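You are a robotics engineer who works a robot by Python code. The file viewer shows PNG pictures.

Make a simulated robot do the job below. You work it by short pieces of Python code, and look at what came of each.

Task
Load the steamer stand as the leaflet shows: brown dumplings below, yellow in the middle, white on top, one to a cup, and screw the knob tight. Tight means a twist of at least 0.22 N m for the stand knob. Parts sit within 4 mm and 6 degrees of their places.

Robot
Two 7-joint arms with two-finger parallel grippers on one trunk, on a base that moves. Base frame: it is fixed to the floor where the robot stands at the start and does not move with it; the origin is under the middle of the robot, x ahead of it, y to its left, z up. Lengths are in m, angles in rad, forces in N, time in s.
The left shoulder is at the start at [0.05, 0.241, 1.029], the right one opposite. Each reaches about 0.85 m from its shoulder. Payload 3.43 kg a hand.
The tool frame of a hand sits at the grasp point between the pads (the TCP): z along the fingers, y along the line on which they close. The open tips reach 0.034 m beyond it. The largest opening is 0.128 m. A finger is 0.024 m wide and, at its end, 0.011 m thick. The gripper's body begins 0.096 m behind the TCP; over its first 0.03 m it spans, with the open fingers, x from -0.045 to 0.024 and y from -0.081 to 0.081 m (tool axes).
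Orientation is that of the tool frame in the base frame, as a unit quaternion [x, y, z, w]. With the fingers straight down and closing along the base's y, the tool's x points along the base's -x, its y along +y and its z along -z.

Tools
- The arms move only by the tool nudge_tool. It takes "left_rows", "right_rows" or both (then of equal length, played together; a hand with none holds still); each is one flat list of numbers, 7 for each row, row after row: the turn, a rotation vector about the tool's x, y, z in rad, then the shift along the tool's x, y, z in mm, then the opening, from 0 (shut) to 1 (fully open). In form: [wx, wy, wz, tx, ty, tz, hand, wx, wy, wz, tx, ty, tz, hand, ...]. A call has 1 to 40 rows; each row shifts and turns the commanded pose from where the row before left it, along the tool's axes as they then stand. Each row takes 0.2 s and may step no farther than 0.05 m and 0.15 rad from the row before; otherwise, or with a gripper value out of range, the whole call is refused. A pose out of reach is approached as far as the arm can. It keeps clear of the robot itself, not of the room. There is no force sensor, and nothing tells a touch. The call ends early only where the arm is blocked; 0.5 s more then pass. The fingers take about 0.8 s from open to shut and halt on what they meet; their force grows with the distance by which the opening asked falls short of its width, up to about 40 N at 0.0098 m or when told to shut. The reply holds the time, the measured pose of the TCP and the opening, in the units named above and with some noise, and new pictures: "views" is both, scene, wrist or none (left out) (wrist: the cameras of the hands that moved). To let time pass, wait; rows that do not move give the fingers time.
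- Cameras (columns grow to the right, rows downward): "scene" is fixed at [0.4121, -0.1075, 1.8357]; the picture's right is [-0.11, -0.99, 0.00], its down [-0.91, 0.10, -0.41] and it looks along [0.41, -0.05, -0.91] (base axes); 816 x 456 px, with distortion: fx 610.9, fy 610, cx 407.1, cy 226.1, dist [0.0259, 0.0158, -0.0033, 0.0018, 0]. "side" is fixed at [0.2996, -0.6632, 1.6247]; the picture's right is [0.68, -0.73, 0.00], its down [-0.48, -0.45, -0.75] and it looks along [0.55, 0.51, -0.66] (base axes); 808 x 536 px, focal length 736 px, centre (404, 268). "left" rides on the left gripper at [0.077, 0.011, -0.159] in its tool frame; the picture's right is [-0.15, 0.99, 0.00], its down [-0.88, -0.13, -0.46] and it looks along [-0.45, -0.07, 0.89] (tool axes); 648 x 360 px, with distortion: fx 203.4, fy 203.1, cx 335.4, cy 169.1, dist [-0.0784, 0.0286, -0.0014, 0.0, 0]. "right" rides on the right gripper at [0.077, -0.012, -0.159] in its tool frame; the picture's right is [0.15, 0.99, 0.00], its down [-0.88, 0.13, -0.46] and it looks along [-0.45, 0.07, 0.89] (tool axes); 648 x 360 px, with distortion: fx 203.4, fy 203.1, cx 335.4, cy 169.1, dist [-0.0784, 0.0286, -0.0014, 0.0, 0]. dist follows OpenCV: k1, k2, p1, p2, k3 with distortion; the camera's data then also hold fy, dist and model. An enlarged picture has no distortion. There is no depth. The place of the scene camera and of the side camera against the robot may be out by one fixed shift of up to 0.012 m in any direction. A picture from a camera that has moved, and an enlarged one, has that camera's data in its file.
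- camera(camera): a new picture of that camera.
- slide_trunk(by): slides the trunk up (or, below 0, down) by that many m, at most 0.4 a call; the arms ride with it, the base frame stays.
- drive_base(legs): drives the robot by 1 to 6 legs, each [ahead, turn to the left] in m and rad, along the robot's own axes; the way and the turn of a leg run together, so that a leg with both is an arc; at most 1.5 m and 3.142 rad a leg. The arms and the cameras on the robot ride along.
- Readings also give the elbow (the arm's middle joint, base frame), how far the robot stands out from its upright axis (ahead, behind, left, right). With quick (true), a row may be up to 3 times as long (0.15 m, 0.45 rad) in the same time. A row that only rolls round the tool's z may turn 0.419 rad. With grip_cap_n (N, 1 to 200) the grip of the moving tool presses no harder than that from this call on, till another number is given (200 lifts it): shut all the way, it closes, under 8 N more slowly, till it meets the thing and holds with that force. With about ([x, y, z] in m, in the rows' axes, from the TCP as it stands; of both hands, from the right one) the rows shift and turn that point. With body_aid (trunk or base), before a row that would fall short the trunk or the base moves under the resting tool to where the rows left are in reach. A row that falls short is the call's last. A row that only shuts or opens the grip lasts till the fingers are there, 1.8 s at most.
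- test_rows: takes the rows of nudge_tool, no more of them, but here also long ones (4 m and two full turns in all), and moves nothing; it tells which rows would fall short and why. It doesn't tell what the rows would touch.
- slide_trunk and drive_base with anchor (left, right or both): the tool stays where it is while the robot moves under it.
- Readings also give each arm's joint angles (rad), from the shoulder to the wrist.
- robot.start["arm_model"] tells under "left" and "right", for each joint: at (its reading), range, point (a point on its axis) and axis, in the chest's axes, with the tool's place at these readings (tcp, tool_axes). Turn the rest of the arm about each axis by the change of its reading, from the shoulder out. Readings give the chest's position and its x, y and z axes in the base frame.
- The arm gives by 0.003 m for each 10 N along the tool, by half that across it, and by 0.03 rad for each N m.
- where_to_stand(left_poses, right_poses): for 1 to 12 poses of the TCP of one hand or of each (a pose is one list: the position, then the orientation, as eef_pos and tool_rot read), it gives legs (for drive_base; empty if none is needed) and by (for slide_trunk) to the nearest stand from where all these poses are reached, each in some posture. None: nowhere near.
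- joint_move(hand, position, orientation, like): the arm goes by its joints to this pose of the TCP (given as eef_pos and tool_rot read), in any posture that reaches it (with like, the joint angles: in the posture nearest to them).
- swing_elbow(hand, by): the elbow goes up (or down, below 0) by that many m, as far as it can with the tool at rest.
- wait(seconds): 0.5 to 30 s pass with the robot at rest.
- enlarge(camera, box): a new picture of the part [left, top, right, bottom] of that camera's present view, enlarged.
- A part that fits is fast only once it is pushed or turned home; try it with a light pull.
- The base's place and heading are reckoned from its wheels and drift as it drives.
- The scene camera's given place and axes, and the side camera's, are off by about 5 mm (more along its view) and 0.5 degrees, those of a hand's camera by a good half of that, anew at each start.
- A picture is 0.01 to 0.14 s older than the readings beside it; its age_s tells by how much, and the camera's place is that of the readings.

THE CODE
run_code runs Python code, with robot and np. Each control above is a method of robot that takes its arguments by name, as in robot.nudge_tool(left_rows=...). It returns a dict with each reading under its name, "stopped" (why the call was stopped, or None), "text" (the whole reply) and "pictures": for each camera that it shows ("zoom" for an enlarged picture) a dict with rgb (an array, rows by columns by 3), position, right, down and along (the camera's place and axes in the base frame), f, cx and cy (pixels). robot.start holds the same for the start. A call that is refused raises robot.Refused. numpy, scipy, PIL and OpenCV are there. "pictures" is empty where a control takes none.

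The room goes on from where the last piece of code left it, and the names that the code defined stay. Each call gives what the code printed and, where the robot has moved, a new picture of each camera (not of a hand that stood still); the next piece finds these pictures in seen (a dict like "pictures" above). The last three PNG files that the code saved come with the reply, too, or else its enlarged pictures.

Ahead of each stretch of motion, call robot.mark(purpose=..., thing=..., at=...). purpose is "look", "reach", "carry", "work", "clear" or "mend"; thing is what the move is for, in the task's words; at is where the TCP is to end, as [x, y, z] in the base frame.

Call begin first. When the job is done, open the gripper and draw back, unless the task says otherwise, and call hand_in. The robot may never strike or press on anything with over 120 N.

Request:
begin()

```text
The code runs in /workdir/runs/start0.
time_s: 0.0
left_eef_pos: [0.4039, 0.1774, 1.0226]
left_tool_rot: [-0.001, 1.0, 0.0, 0.0]
left_opening: 0.128
left_joint angles: [1.974, 0.679, -1.34, 1.728, -1.154, 1.977, -1.967]
left_elbow: [0.2805, 0.4203, 1.1349]
right_eef_pos: [0.4035, -0.1771, 1.117]
right_tool_rot: [0.0, 1.0, 0.0, 0.0]
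right_opening: 0.1282
right_joint angles: [2.332, 0.574, -1.597, 1.443, -0.946, 2.011, -2.136]
right_elbow: [0.2464, -0.3926, 1.2131]
trunk travel left (down, up): [-0.2, 0.201]
robot x, y, heading: [0.001, -0.0014, 0.001]
stands out: [0.451, 0.28, 0.488, 0.456]
chest position: [-0.0011, 0.0004, 1.028]
chest axes: [[1.0, 0.0, 0.0], [0.0, 1.0, 0.0], [0.0, 0.0, 1.0]]
at 0 s; pictures: scene, right, left, side
```

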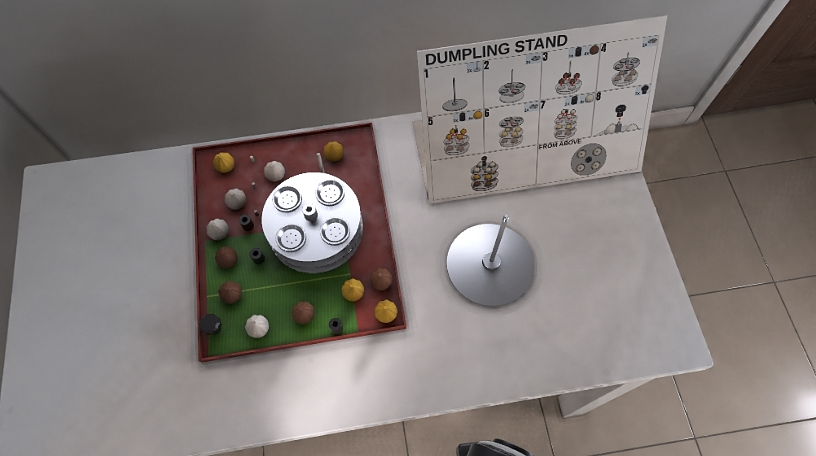

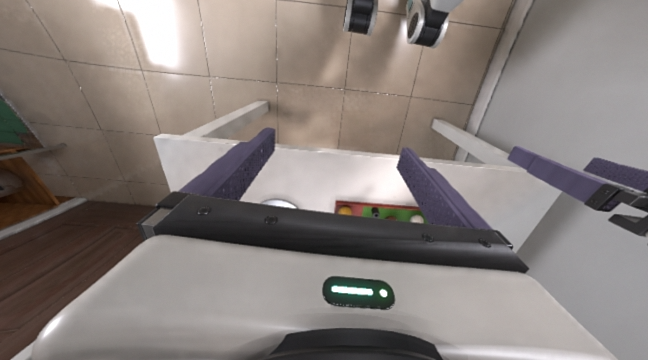

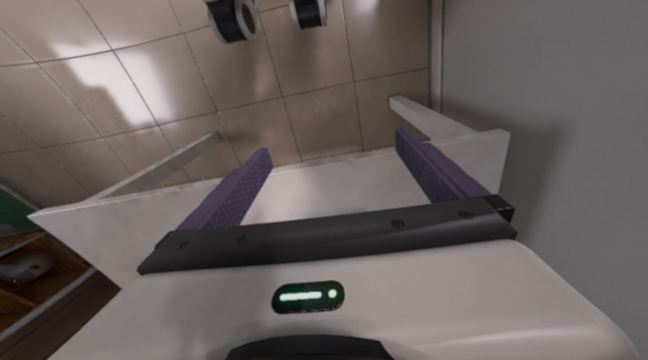

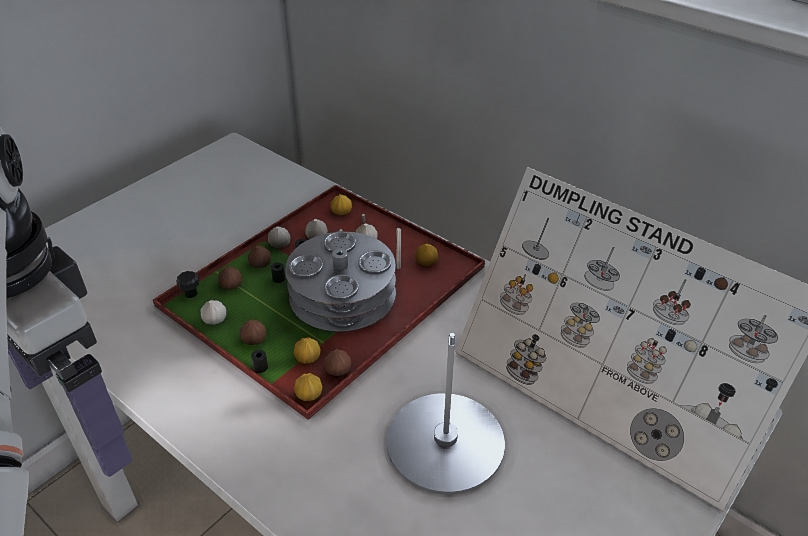

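```python
from PIL import Image
import cv2, json
print(robot.start.keys())
print(robot.start['arm_model'])
def sv(r,name):
    p=r['pictures']['zoom'] if 'pictures' in r else r
    Image.fromarray(p['rgb']).save(name); return p
r=robot.enlarge(camera='scene',box=[410,10,675,210]); z1=sv(r,'a.png'); print(r['text']); print({k:v for k,v in z1.items() if k!='rgb'}, z1['rgb'].shape)
r=robot.enlarge(camera='scene',box=[180,110,420,370]); z2=sv(r,'b.png')
r=robot.enlarge(camera='side',box=[140,170,500,430]); z3=sv(r,'c.png')
```

```text
dict_keys(['stopped', 'text', 'time_s', 'left_eef_pos', 'left_tool_rot', 'left_opening', 'left_joint angles', 'left_elbow', 'right_eef_pos', 'right_tool_rot', 'right_opening', 'right_joint angles', 'right_elbow', 'trunk travel left (down, up)', 'robot x, y, heading', 'stands out', 'chest position', 'chest axes', 'pictures', 'arm_model'])
{'left': {'at': [1.97432, 0.67928, -1.34076, 1.72753, -1.15436, 1.97816, -1.96681], 'range': [[-1.15192, 2.96706], [-0.40143, 2.56563], [-2.56563, 2.56563], [0.03491, 2.51327], [-2.86234, 2.86234], [-2.00713, 2.00713], [-3.00197, 3.00197]], 'point': [[0.05, 0.1767, 0.0], [0.05, 0.2411, 0.0], [0.1165, 0.2996, 0.0284], [0.2813, 0.4207, 0.1037], [0.331, 0.3495, 0.1492], [0.4036, 0.1769, 0.2301], [0.4036, 0.1769, 0.1751]], 'axis': [[0.0, -1.0, 0.0], [-0.3926, 0.0, 0.9197], [-0.7156, -0.6282, -0.3055], [0.514, -0.1774, -0.8393], [-0.3555, 0.8463, -0.3966], [0.9218, 0.3876, 0.0007], [-0.0008, 0.0002, 1.0]], 'slides': [False, False, False, False, False, False, False], 'tcp': [0.4038, 0.1768, -0.0059], 'tool_axes': [[-1.0, -0.0019, -0.0008], [-0.0019, 1.0, -0.0002], [0.0008, -0.0002, -1.0]]}, 'right': {'at': [2.33089, 0.57491, -1.59767, 1.44409, -0.94614, 2.00992, -2.13611], 'range': [[-1.15192, 2.96706], [-0.40143, 2.56563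], [-2.56563, 2.56563], [0.03491, 2.51327], [-2.86234, 2.86234], [-2.00713, 2.00713], [-3.00197, 3.00197]], 'point': [[0.05, -0.1768, 0.0], [0.05, -0.2412, 0.0], [0.1066, -0.2917, 0.0538], [0.2468, -0.3929, 0.1864], [0.3045, -0.3326, 0.2378], [0.4036, -0.1768, 0.3245], [0.4036, -0.1768, 0.2695]], 'axis': [[0.0, -1.0, 0.0], [0.689, 0.0, -0.7247], [0.6082, -0.5438, 0.5783], [-0.6782, 0.0226, 0.7346], [0.486, 0.7635, 0.4252], [-0.8437, 0.5368, 0.0007], [-0.0005, 0.0004, -1.0]], 'slides': [False, False, False, False, False, False, False], 'tcp': [0.4035, -0.1767, 0.0885], 'tool_axes': [[-1.0, 0.0012, 0.0005], [0.0012, 1.0, 0.0004], [-0.0005, 0.0004, -1.0]]}}
2.27 times; it has an f, cx and cy of its own
{'position': array([ 0.4121, -0.1075,  1.8357]), 'right': array([-0.1133, -0.9936,  0.    ]), 'down': array([-0.9069,  0.1034, -0.4085]), 'along': array([ 0.4059, -0.0463, -0.9127]), 'f': 1387.2, 'cx': 103.0, 'cy': 488.0, 'age_s': 0.077} (453, 816, 3)
at 0 s; pictures: a.png, b.png, c.png
```

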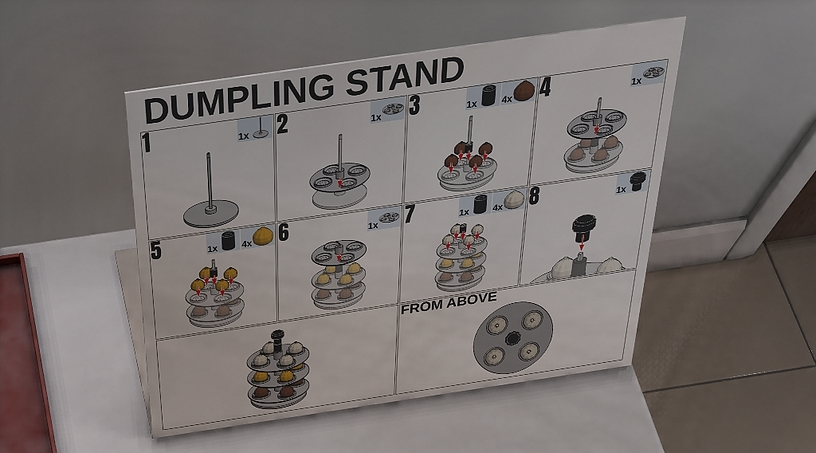

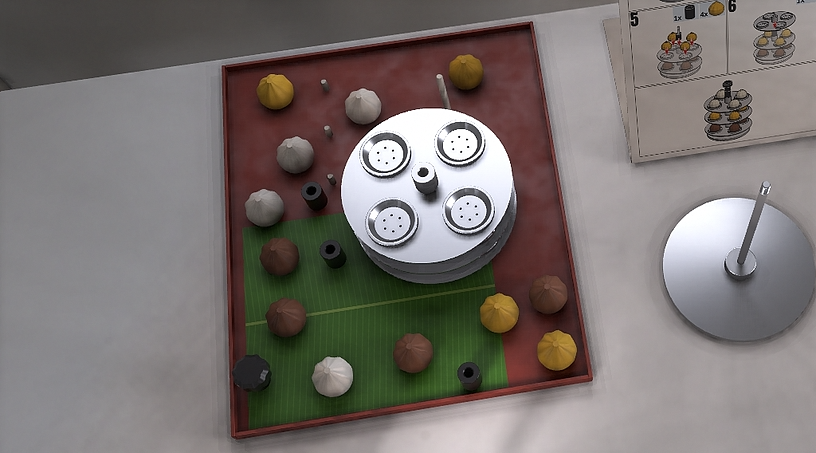

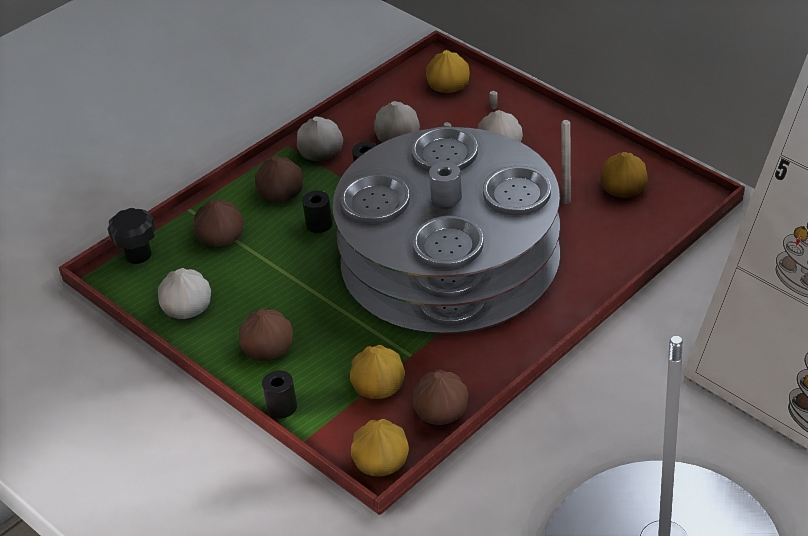

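```python
r=robot.enlarge(camera='scene',box=[420,50,550,125]); sv(r,'a.png')
r=robot.enlarge(camera='scene',box=[535,30,665,115]); sv(r,'b.png')
r=robot.enlarge(camera='scene',box=[420,105,550,200]); sv(r,'c.png')
```

```text
at 0 s; pictures: a.png, b.png, c.png
```

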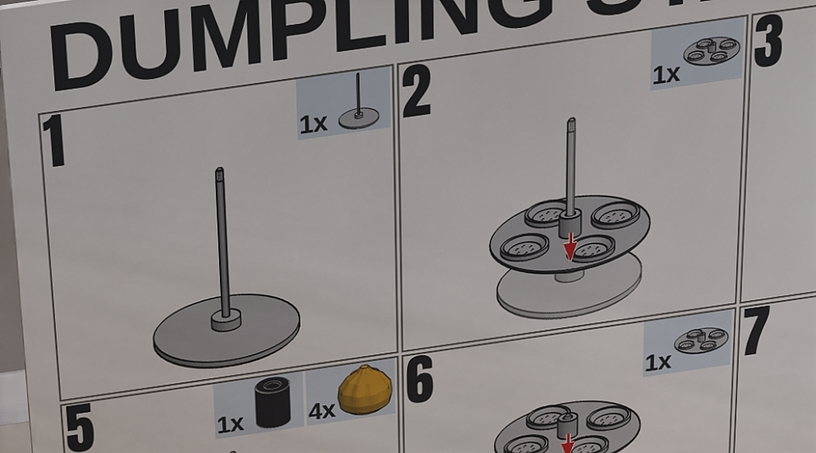

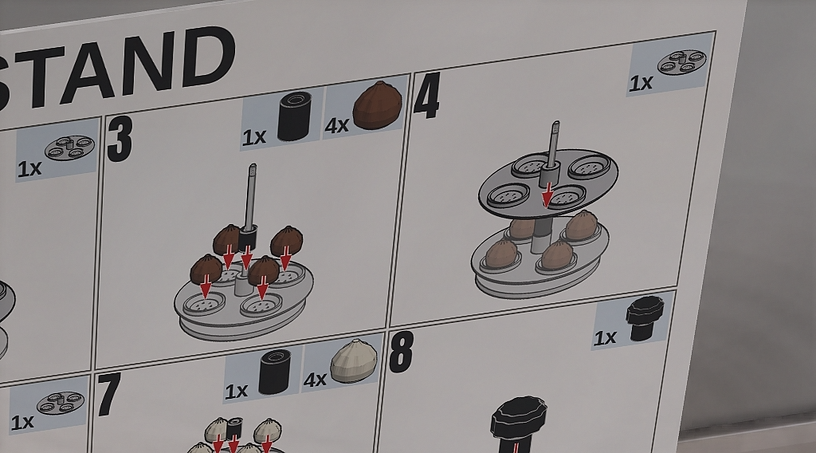

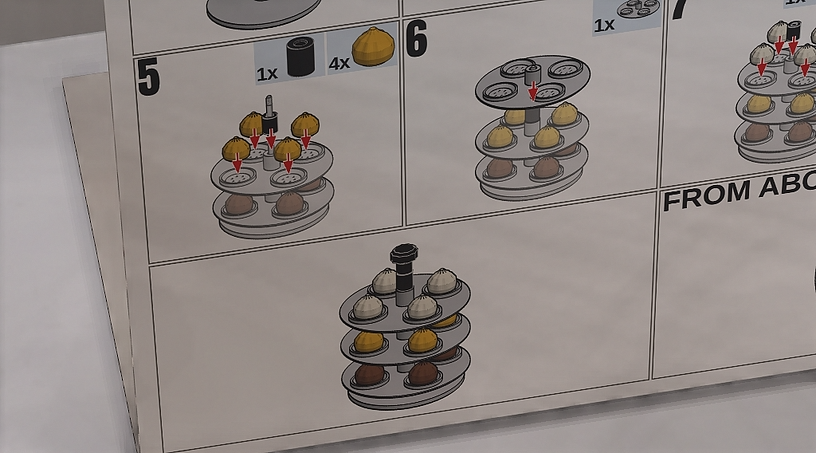

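```python
r=robot.enlarge(camera='side',box=[490,190,650,320]); sv(r,'a.png')
r=robot.enlarge(camera='side',box=[620,250,808,400]); sv(r,'b.png')
r=robot.enlarge(camera='side',box=[590,350,780,490]); sv(r,'c.png')
```

```text
at 0 s; pictures: a.png, b.png, c.png
```

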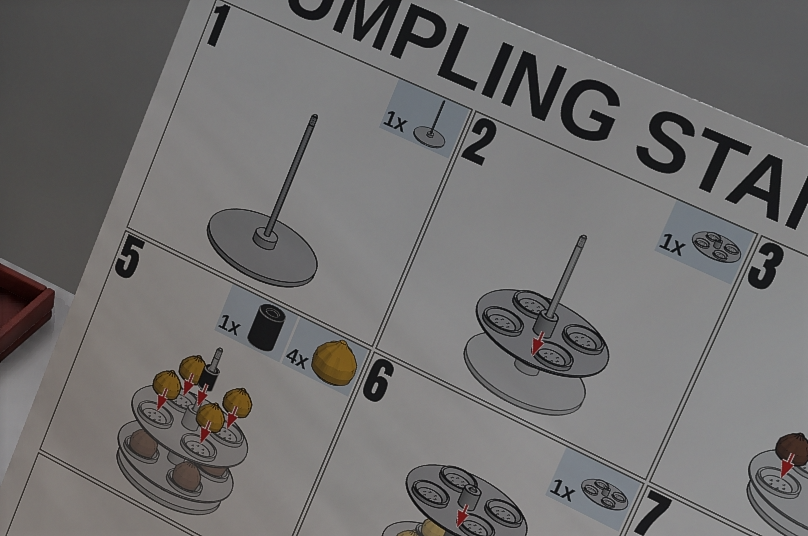

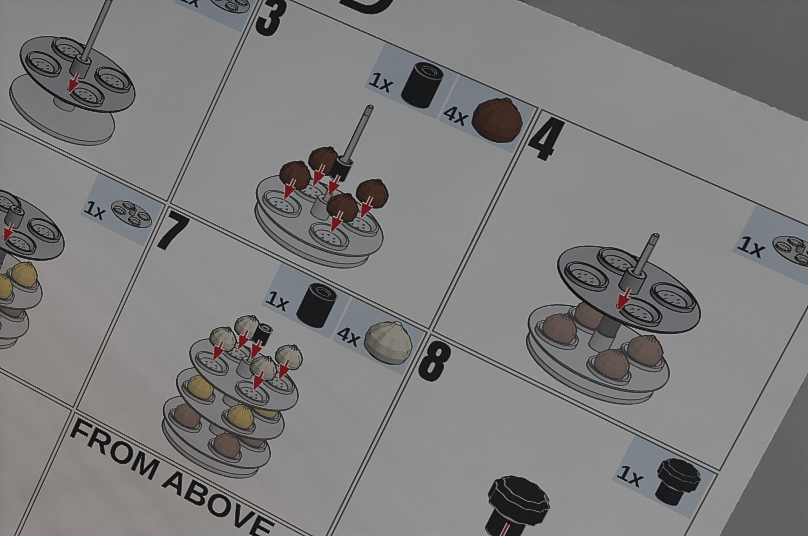

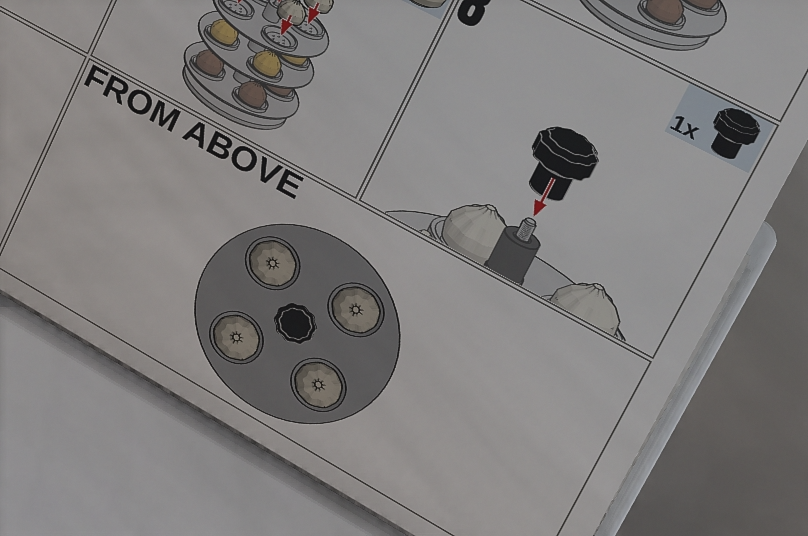

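```python
Z={}
def zoom(cam,box,name):
    r=robot.enlarge(camera=cam,box=box); p=r['pictures']['zoom']; Z[name]=p
    Image.fromarray(p['rgb']).save(name+'.png'); return p
zoom('side',[380,320,520,500],'s_stand')
zoom('side',[275,210,415,340],'s_plates')
zoom('scene',[250,150,380,280],'c_plates')
for k in Z: print(k,{a:b for a,b in Z[k].items() if a!='rgb'})
```

```text
s_stand {'position': array([ 0.2996, -0.6632,  1.6247]), 'right': array([ 0.6798, -0.7334,  0.    ]), 'down': array([-0.4831, -0.4478, -0.7524]), 'along': array([ 0.5518,  0.5114, -0.6587]), 'f': 2192.6, 'cx': 267.0, 'cy': -154.8, 'age_s': 0.079}
s_plates {'position': array([ 0.2996, -0.6632,  1.6247]), 'right': array([ 0.6798, -0.7334,  0.    ]), 'down': array([-0.4831, -0.4478, -0.7524]), 'along': array([ 0.5518,  0.5114, -0.6587]), 'f': 3035.9, 'cx': 647.3, 'cy': 239.1, 'age_s': 0.079}
c_plates {'position': array([ 0.4121, -0.1075,  1.8357]), 'right': array([-0.1133, -0.9936,  0.    ]), 'down': array([-0.9069,  0.1034, -0.4085]), 'along': array([ 0.4059, -0.0463, -0.9127]), 'f': 2123.8, 'cx': 728.2, 'cy': 264.5, 'age_s': 0.077}
at 0 s; pictures: s_stand.png, s_plates.png, c_plates.png
```

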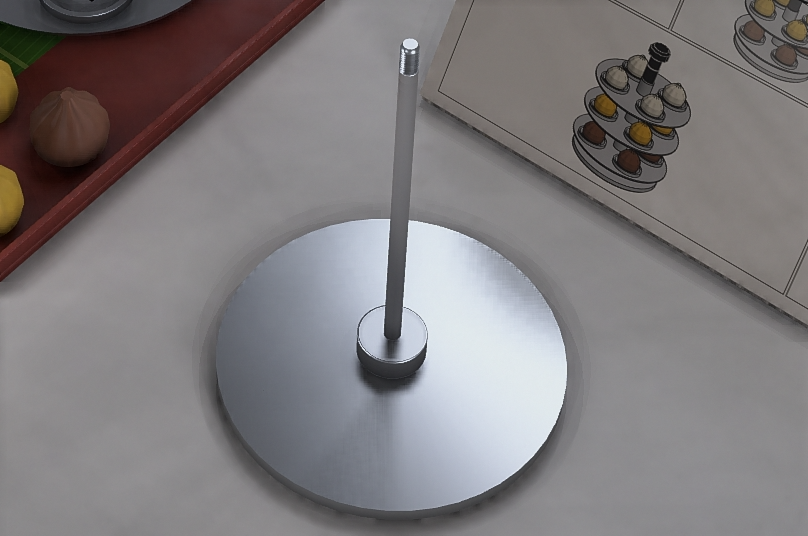

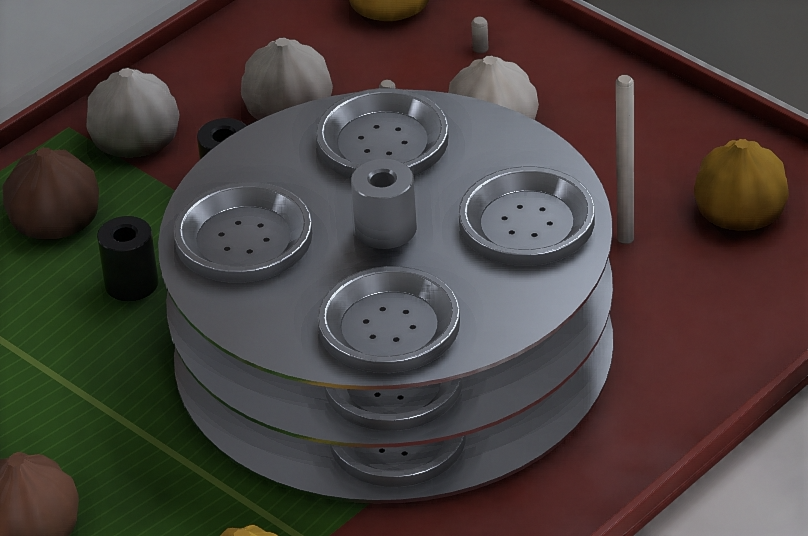

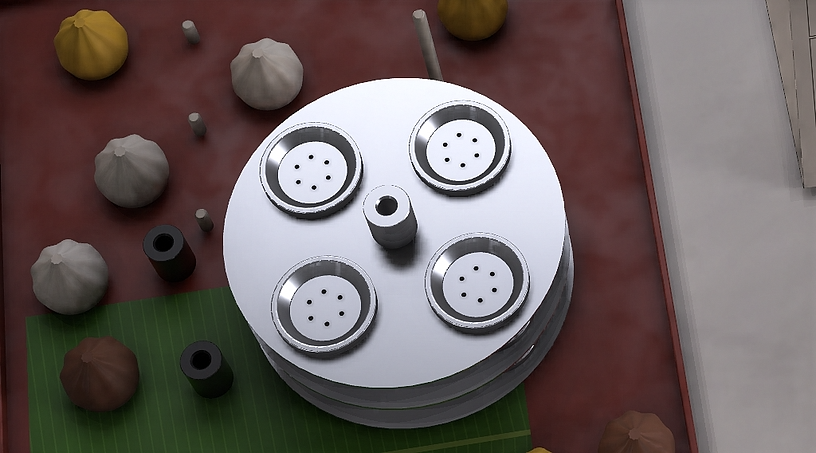

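```python
def ray(p,u,v):
    d=np.array(p['along'])+np.array(p['right'])*(u-p['cx'])/p['f']+np.array(p['down'])*(v-p['cy'])/p['f']
    return np.array(p['position']),d/np.linalg.norm(d)
def tri(*rs):
    A=np.zeros((3,3));b=np.zeros(3)
    for o,d in rs:
        M=np.eye(3)-np.outer(d,d);A+=M;b+=M@o
    X=np.linalg.solve(A,b)
    return X,[np.linalg.norm(np.cross(X-o,d)) for o,d in rs]
def onz(p,u,v,z):
    o,d=ray(p,u,v); return o+d*(z-o[2])/d[2]
def proj(p,X):
    X=np.array(X)-p['position']; z=X@p['along']
    return np.array([p['cx']+p['f']*(X@p['right'])/z, p['cy']+p['f']*(X@p['down'])/z]).T
np.set_printoptions(precision=4,suppress=True,linewidth=160)
zoom('scene',[430,205,560,310],'c_stand')
zoom('scene',[480,200,530,240],'c_tip')
zoom('side',[425,320,480,365],'s_tip')
```

```text
at 0 s; pictures: c_stand.png, c_tip.png, s_tip.png
```

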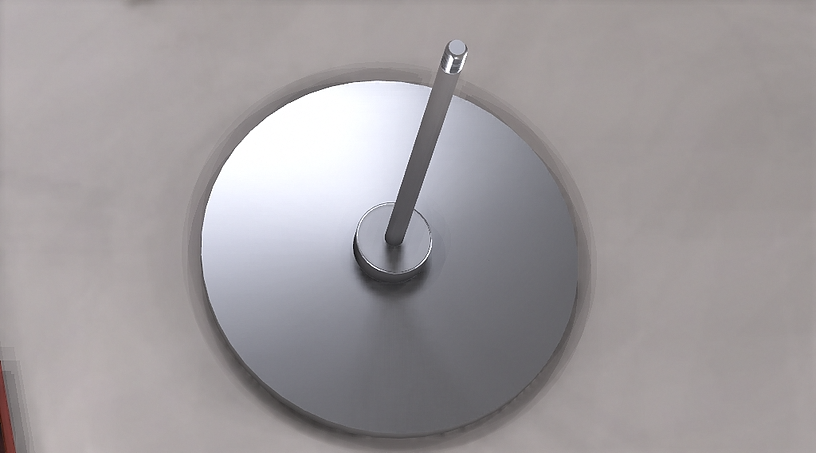

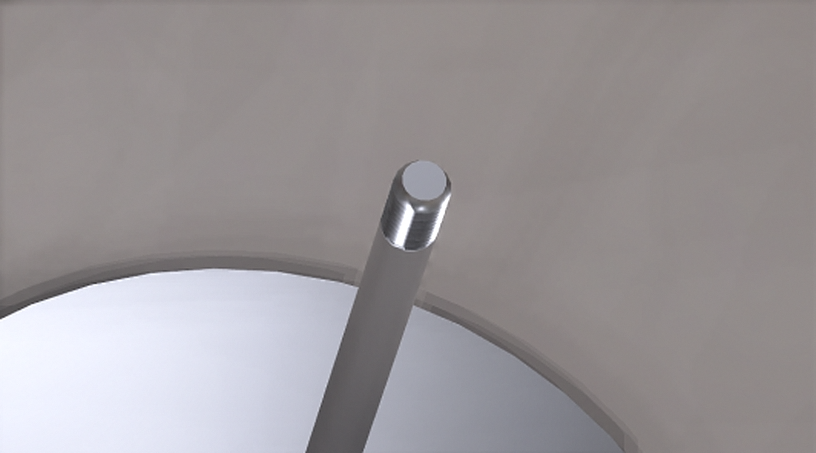

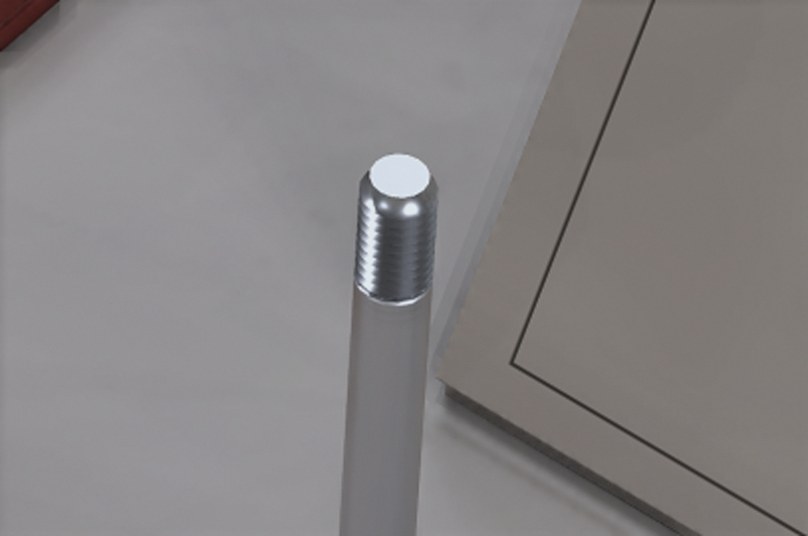

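```python
print('tip',tri(ray(Z['c_tip'],424,180),ray(Z['s_tip'],400,176)))
print('collar top',tri(ray(Z['c_stand'],394.5,238),ray(Z['s_stand'],392.5,334)))
print('hub top',tri(ray(Z['c_plates'],386.5,205),ray(Z['s_plates'],382.5,178)))
print('spacer',tri(ray(Z['c_plates'],200.5,359),ray(Z['s_plates'],125,233)))
print('long peg',tri(ray(Z['c_plates'],419,14),ray(Z['s_plates'],624.5,79)))
print('peg',tri(ray(Z['c_plates'],187,25),ray(Z['s_plates'],479,20)))
for n,a,b in [('cup far',(311,172),(382,141)),('cup l',(324.5,307.5),(240,236)),('cup near',(478,284.5),(389,324)),('cup r',(460.5,150),(527,221))]:
    print(n,tri(ray(Z['c_plates'],*a),ray(Z['s_plates'],*b)))
zoom('scene',[190,235,320,365],'c_ll')
zoom('side',[160,230,300,380],'s_ll')
zoom('side',[230,320,370,420],'s_lr')
```

```text
tip (array([ 0.7801, -0.2992,  0.9985]), [np.float64(0.0038930459319154453), np.float64(0.0038930459319152944)])
collar top (array([ 0.7789, -0.3006,  0.8126]), [np.float64(0.0042743359839245015), np.float64(0.00427433598392444)])
hub top (array([0.8831, 0.0105, 0.883 ]), [np.float64(0.0039682484602269865), np.float64(0.003968248460227068)])
spacer (array([0.8366, 0.1169, 0.8219]), [np.float64(0.0041263331343275944), np.float64(0.004126333134327776)])
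long peg (array([ 0.9943, -0.011 ,  0.8781]), [np.float64(0.0037202948609508547), np.float64(0.0037202948609508036)])
peg (array([1.0434, 0.1242, 0.8107]), [np.float64(0.0035412541322095243), np.float64(0.0035412541322095165)])
cup far (array([0.9195, 0.0515, 0.8565]), [np.float64(0.0040104420842251515), np.float64(0.0040104420842251055)])
cup l (array([0.8412, 0.047 , 0.8592]), [np.float64(0.004480489233418343), np.float64(0.004480489233418833)])
cup near (array([ 0.8462, -0.0299,  0.8577]), [np.float64(0.003949035810942234), np.float64(0.003949035810942381)])
cup r (array([ 0.9234, -0.0258,  0.8571]), [np.float64(0.0038344693588736383), np.float64(0.0038344693588732064)])
at 0 s; pictures: c_ll.png, s_ll.png, s_lr.png
```

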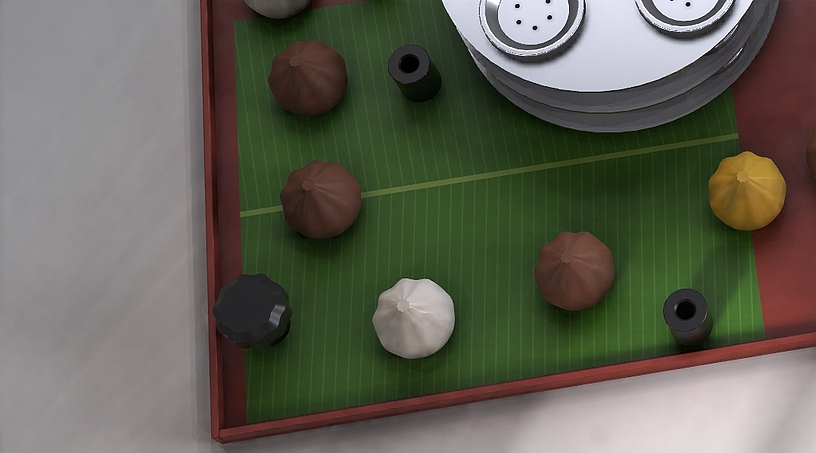

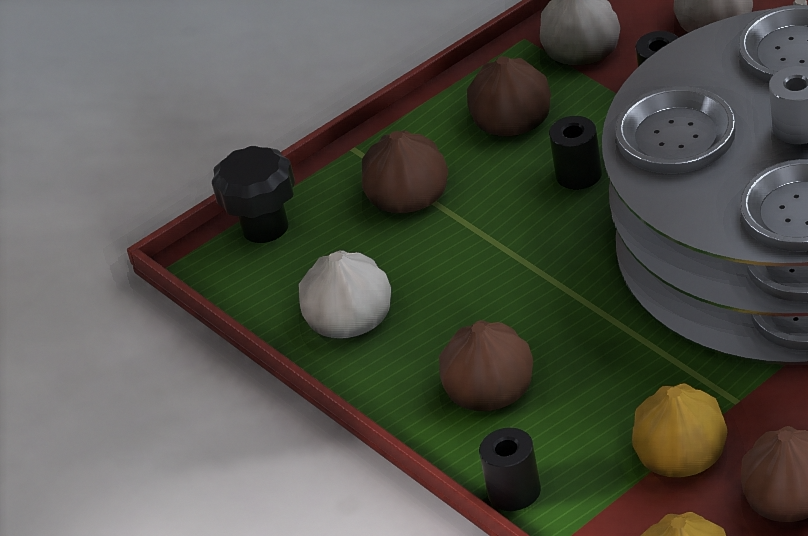

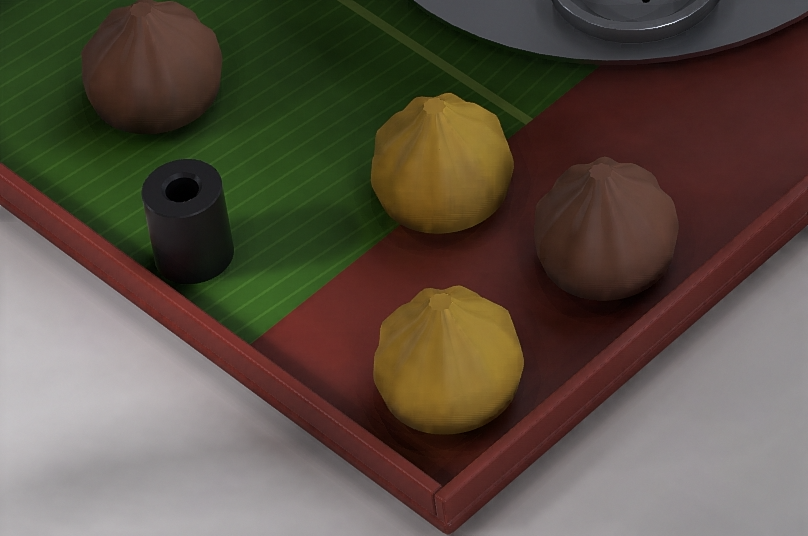

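```python
zoom('right',[250,0,520,150],'r_body')
zoom('side',[0,100,200,500],'s_grip')
zoom('scene',[380,330,760,456],'c_edge')
sc=robot.start['pictures']['scene']; print({k:v for k,v in sc.items() if k!='rgb'})
for k in ['left','right','side']: print({a:v for a,v in robot.start['pictures'][k].items() if a!='rgb'})
for u,v in [(712,366),(250,450),(24,168),(640,170),(199,360),(406,328),(373,123),(192,148),(431,203),(641,171)]:
    print(u,v,onz(sc,u,v,0.79))
```

```text
{'position': array([ 0.4121, -0.1075,  1.8357]), 'right': array([-0.1133, -0.9936,  0.    ]), 'down': array([-0.9069,  0.1034, -0.4085]), 'along': array([ 0.4059, -0.0463, -0.9127]), 'f': 610.9, 'cx': 407.1, 'cy': 226.1, 'fy': 610.0, 'dist': array([ 0.0259,  0.0158, -0.0033,  0.0018,  0.    ]), 'model': 'radial', 'age_s': 0.077}
{'position': array([0.3262, 0.1883, 1.1811]), 'right': array([ 0.1443,  0.9895, -0.0006]), 'down': array([ 0.8805, -0.1281,  0.4563]), 'along': array([ 0.4514, -0.0663, -0.8899]), 'f': 203.4, 'cx': 335.4, 'cy': 169.1, 'fy': 203.1, 'dist': array([-0.0784,  0.0286, -0.0014,  0.    ,  0.    ]), 'model': 'radial', 'age_s': 0.078}
{'position': array([ 0.328 , -0.1877,  1.2754]), 'right': array([-0.1456,  0.9893,  0.0019]), 'down': array([0.8812, 0.1287, 0.4549]), 'along': array([ 0.4498,  0.0679, -0.8905]), 'f': 203.4, 'cx': 335.4, 'cy': 169.1, 'fy': 203.1, 'dist': array([-0.0784,  0.0286, -0.0014,  0.    ,  0.    ]), 'model': 'radial', 'age_s': 0.093}
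{'position': array([ 0.2996, -0.6632,  1.6247]), 'right': array([ 0.6798, -0.7334,  0.    ]), 'down': array([-0.4831, -0.4478, -0.7524]), 'along': array([ 0.5518,  0.5114, -0.6587]), 'f': 736.3, 'cx': 404.0, 'cy': 268.0, 'age_s': 0.079}
712 366 [ 0.5593 -0.6464  0.79  ]
250 450 [0.5131 0.1357 0.79  ]
24 168 [1.0861 0.571  0.79  ]
640 170 [ 0.945  -0.6268  0.79  ]
199 360 [0.6685 0.221  0.79  ]
406 328 [ 0.6838 -0.1366  0.79  ]
373 123 [ 1.1127 -0.1178  0.79  ]
192 148 [1.0948 0.2453 0.79  ]
431 203 [ 0.92   -0.2113  0.79  ]
641 171 [ 0.9426 -0.6281  0.79  ]
at 0 s; pictures: r_body.png, s_grip.png, c_edge.png
```

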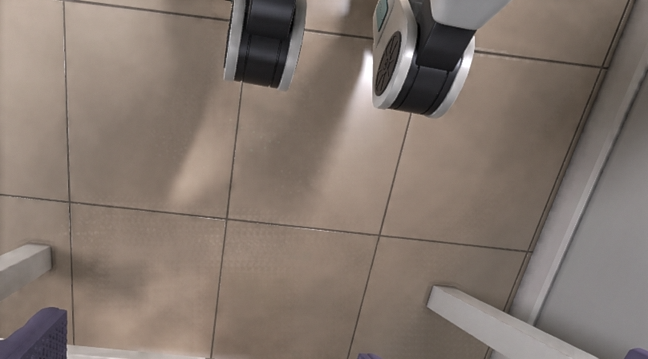

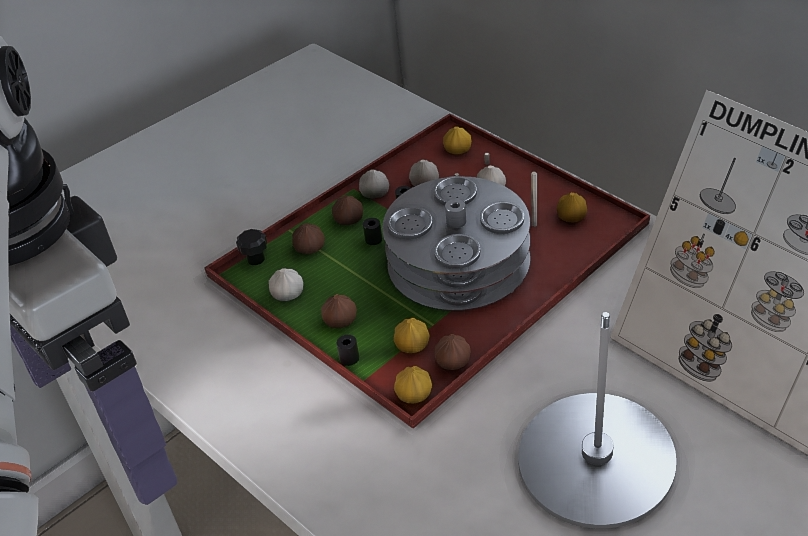

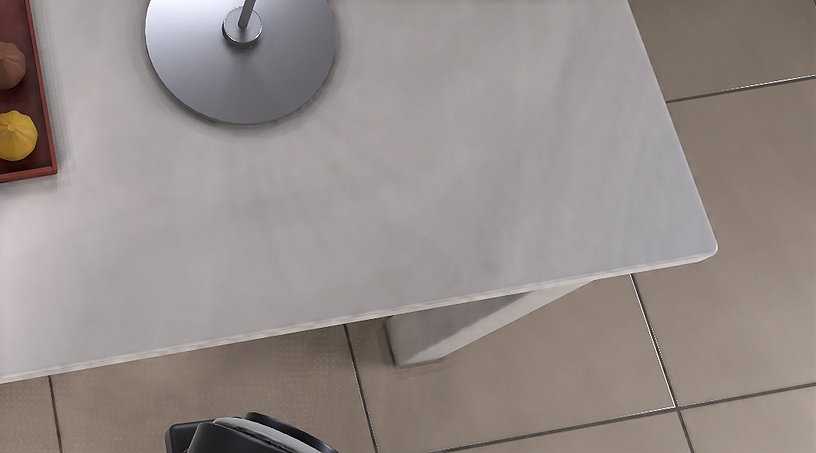

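```python
import pickle
sd=robot.start['pictures']['side']
# rough tip pixels in scene picture
rough={'Y1':(223,158),'Y2':(333,147),'Y3':(352,287),'Y4':(385,309),'W1':(215,226),'W2':(233,195),'W3':(273,168),'W4':(255,324),
'B1':(224,254),'B2':(228,290),'B3':(302,310),'B4':(381,276),'S1':(244,219),'S2':(256,253),'S3':(335,323),'K':(210,323)}
P0={k:onz(sc,*v,0.826) for k,v in rough.items()}
def zat(cam,X,half=None,base=None):
    p=base if base is not None else {'scene':sc,'side':sd}[cam]
    u,v=proj(p,X); H,W=p['rgb'].shape[:2]
    hw,hh=W/12,H/12
    u=min(max(u,hw),W-hw); v=min(max(v,hh),H-hh)
    return robot.enlarge(camera=cam,box=[int(u-hw),int(v-hh),int(u-hw)+int(2*hw),int(v-hh)+int(2*hh)])['pictures']['zoom']
def crop(p,X,n=100,s=1):
    u,v=proj(p,X); u=int(round(u));v=int(round(v))
    im=cv2.copyMakeBorder(p['rgb'],n+400,n+400,n+400,n+400,cv2.BORDER_CONSTANT)[v+400:v+400+2*n,u+400:u+400+2*n]
    q=dict(p); q['cx']=p['cx']-(u-n); q['cy']=p['cy']-(v-n); q['rgb']=im
    return q
T0={}
for k,X in P0.items():
    for cam in ['scene','side']:
        T0[k,cam]=crop(zat(cam,X),X-[0,0,0.008],110)
def mont(ims,labels,cols,name,gain=1.0):
    out=[]
    for im,l in zip(ims,labels):
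        im=np.clip(255*(im/255.)**gain,0,255).astype(np.uint8).copy(); cv2.putText(im,l,(3,14),0,0.5,(0,255,255),1); out.append(im)
    while len(out)%cols: out.append(np.zeros_like(out[0]))
    Image.fromarray(np.vstack([np.hstack(out[i:i+cols]) for i in range(0,len(out),cols)])).save(name)
for cam in ['scene','side']:
    mont([T0[k,cam]['rgb'] for k in P0],list(P0),4,'m_'+cam+'.png',0.7)
print(T0['Y1','scene']['f'],T0['Y1','side']['f'])
```

```text
3628.1 4434.5
at 0 s; pictures: m_scene.png, m_side.png
```

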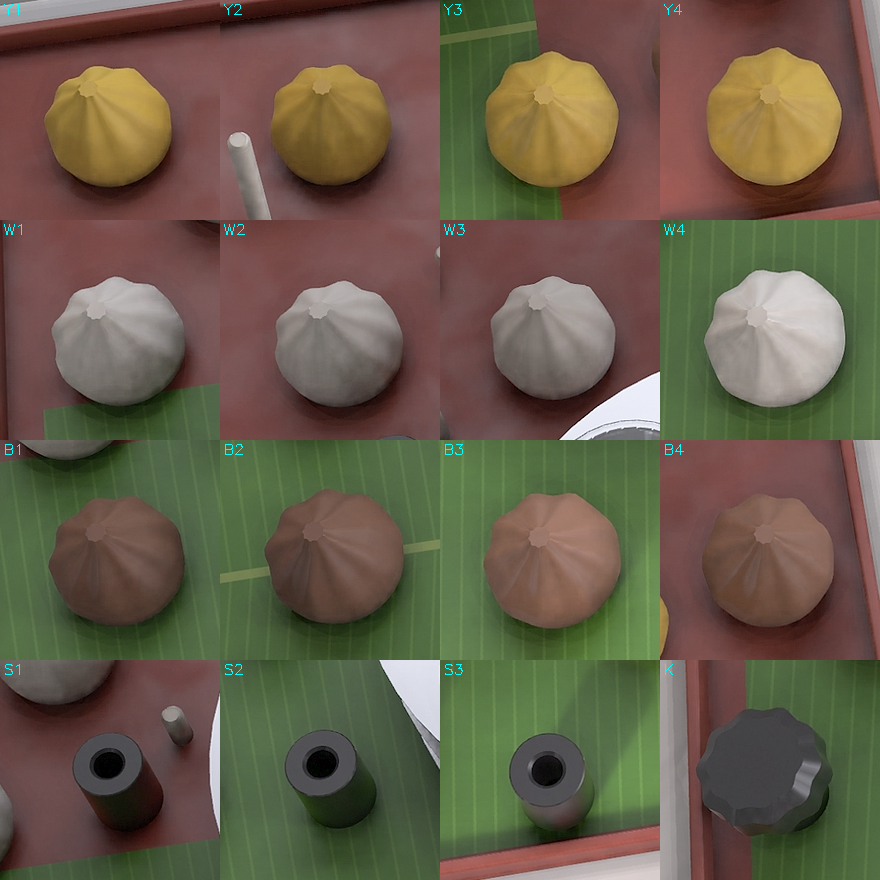

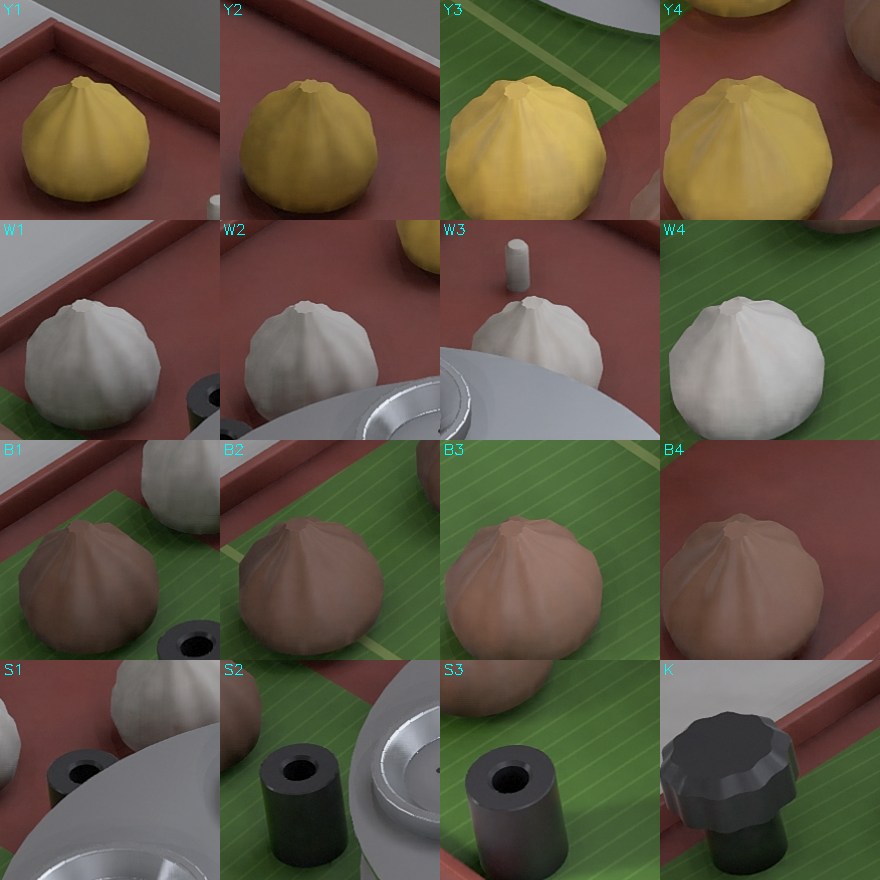

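```python
from scipy.optimize import least_squares
from scipy.spatial.transform import Rotation as Ro
names=list(P0)
pc=[(88,89),(322,87),(544,94),(770,94),(96,311),(318,312),(538,302),(756.5,316),(95,534),(313,534),(539,538),(763,534),(107.5,763.5),(320.5,763),(546.5,769.5),(757,762)]
ps=[(80.5,82),(310,86),(516,90),(738,93),(82,305),(305,307),(532,302),(731,308),(80,526),(297,524),(512,528),(735,530),(85,774),(299,770),(510.5,778),(724,741)]
OBS=[] # (cam, point, normalised xy, weight)
def nrm(p,u,v): return np.array([(u-p['cx'])/p['f'],(v-p['cy'])/p['f']])
for k,a,b in zip(names,pc,ps):
    OBS.append(('scene',k,nrm(T0[k,'scene'],a[0]%220,a[1]%220)))
    OBS.append(('side',k,nrm(T0[k,'side'],b[0]%220,b[1]%220)))
for k,za,a,zb,b in [('tip','c_tip',(424,180),'s_tip',(400,176)),('collar','c_stand',(394.5,238),'s_stand',(392.5,334)),('hub','c_plates',(386.5,205),'s_plates',(382.5,178)),('lpeg','c_plates',(419,14),'s_plates',(624.5,79)),('peg','c_plates',(187,25),'s_plates',(479,20)),
  ('c1','c_plates',(312,172),'s_plates',(382,141)),('c2','c_plates',(325,307.5),'s_plates',(243.5,237)),('c3','c_plates',(478,284.5),'s_plates',(389.5,324)),('c4','c_plates',(461,150),'s_plates',(527,221))]:
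    OBS.append(('scene',k,nrm(Z[za],*a)));OBS.append(('side',k,nrm(Z[zb],*b)))
def Rof(p):
    R=np.array([p['right'],p['down'],p['along']]).T; U,_,V=np.linalg.svd(R); return U@V
CAM0={'scene':(np.array(sc['position']),Rof(sc)),'side':(np.array(sd['position']),Rof(sd))}
pts=list(dict.fromkeys(o[1] for o in OBS))
def tri0(k,C):
    return tri(*[(C[c][0],(lambda d:d/np.linalg.norm(d))(C[c][1]@np.r_[n,1])) for c,kk,n in OBS if kk==k])[0]
def unpack(x):
    C={c:(CAM0[c][0]+x[6*i:6*i+3],Ro.from_rotvec(x[6*i+3:6*i+6]).as_matrix()@CAM0[c][1]) for i,c in enumerate(['scene','side'])}
    return C,{k:x[12+3*i:15+3*i] for i,k in enumerate(pts)}
def res(x):
    C,P=unpack(x); r=[]
    for c,k,n in OBS:
        q=C[c][1].T@(P[k]-C[c][0]); r+=list((q[:2]/q[2]-n)/0.0002)
    for i in range(2): r+=list(x[6*i:6*i+3]/0.004)+list(x[6*i+3:6*i+6]/0.006)
    for g in [names[:12],['S1','S2','S3'],['c1','c2','c3','c4']]:
        z=np.array([P[k][2] for k in g]); r+=list((z-z.mean())/0.0004)
    r+=list((P['tip'][:2]-P['collar'][:2])/0.0002)
    return np.array(r)
x0=np.r_[np.zeros(12),np.concatenate([tri0(k,CAM0) for k in pts])]
s=least_squares(res,x0); C1,P1=unpack(s.x); print(s.x[:12],np.sqrt(np.mean(s.fun**2)))
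for k in pts: print(k,P1[k])
```

```text
[-0.0034 -0.0001  0.0019  0.0074 -0.0012 -0.0024  0.0034  0.0001 -0.0019  0.0022 -0.0021 -0.0018] 0.5135883676045763
Y1 [1.0483 0.1864 0.8243]
Y2 [ 1.0481 -0.0284  0.8242]
Y3 [ 0.7587 -0.0431  0.8243]
Y4 [ 0.7126 -0.0974  0.8243]
W1 [0.9056 0.1971 0.8243]
W2 [0.9653 0.1641 0.8241]
W3 [1.0172 0.0887 0.8243]
W4 [0.7122 0.1273 0.8241]
B1 [0.8479 0.1807 0.8241]
B2 [0.7796 0.1737 0.8242]
B3 [0.7272 0.0464 0.8242]
B4 [ 0.7732 -0.0945  0.824 ]
S1 [0.9129 0.1434 0.8152]
S2 [0.8432 0.1246 0.8152]
S3 [ 0.6963 -0.0089  0.8153]
K [0.7197 0.201  0.8297]
tip [ 0.783  -0.2967  0.9955]
collar [ 0.7829 -0.2967  0.8074]
hub [0.8894 0.0164 0.8779]
lpeg [ 1.0014 -0.0056  0.8732]
peg [1.0523 0.1318 0.8044]
c1 [0.9259 0.0572 0.8519]
c2 [0.8485 0.0534 0.8521]
c3 [ 0.8522 -0.0242  0.8522]
c4 [ 0.9296 -0.0206  0.8521]
at 0 s; pictures: none, as the robot has not moved
```

```python
CAL=dict(C1)
def fx(p,cam):
    q=dict(p); q['position']=CAL[cam][0]; R=CAL[cam][1]; q['right'],q['down'],q['along']=R[:,0],R[:,1],R[:,2]; return q
def circ(c,r,n=120):
    t=np.linspace(0,2*np.pi,n,endpoint=False); return np.array(c)+r*np.c_[np.cos(t),np.sin(t),0*t]
def over(p,curves,s=1,gain=0.7,col=(0,255,0)):
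    im=np.clip(255*(p['rgb']/255.)**gain,0,255).astype(np.uint8)
    if s!=1: im=cv2.resize(im,None,fx=s,fy=s,interpolation=cv2.INTER_CUBIC)
    im=np.ascontiguousarray(im)
    for c in curves:
        for u,v in np.atleast_2d(proj(p,c)):
            if np.isfinite(u) and abs(u)<5000 and abs(v)<5000: cv2.circle(im,(int((u+.5)*s*16-8),int((v+.5)*s*16-8)),10,col,-1,cv2.LINE_AA,4)
    return im
h=P1['hub']; 
def at(P,z): return np.array([P[0],P[1],z])
cv=[circ(h,0.011,40),circ(h,0.0055,20),circ(at(h,h[2]-0.026),0.011,40)]
for z in [0.852,0.8225,0.793]: cv.append(circ(at(h,z),0.087,150))
for k in ['c1','c2','c3','c4']: cv+= [circ(at(P1[k],0.852),0.0175,40),circ(at(P1[k],0.859),0.0255,60)]
Image.fromarray(over(fx(Z['s_plates'],'side'),cv,1.6)).save('a.png')
Image.fromarray(over(fx(Z['c_plates'],'scene'),cv,1.6)).save('b.png')
ims=[]
for cam in ['scene','side']:
    for k in ['B2','S2','K']:
        X=P1[k]
        if k[0]=='B': cv=[circ(at(X,X[2]-0.02),0.021,50),circ(at(X,X[2]-0.035),0.014,30)]
        if k[0]=='S': cv=[circ(X,0.011,30),circ(X,0.0055,16),circ(at(X,X[2]-0.027),0.011,30)]
        if k[0]=='K': cv=[circ(at(X,X[2]-0.004),0.02,40),circ(at(X,X[2]-0.016),0.02,40),circ(at(X,X[2]-0.04),0.011,30)]
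        ims.append(over(fx(T0[k,cam],cam),cv,2))
mont(ims,['']*6,3,'c.png')
```

```text
at 0 s; pictures: a.png, b.png, c.png
```

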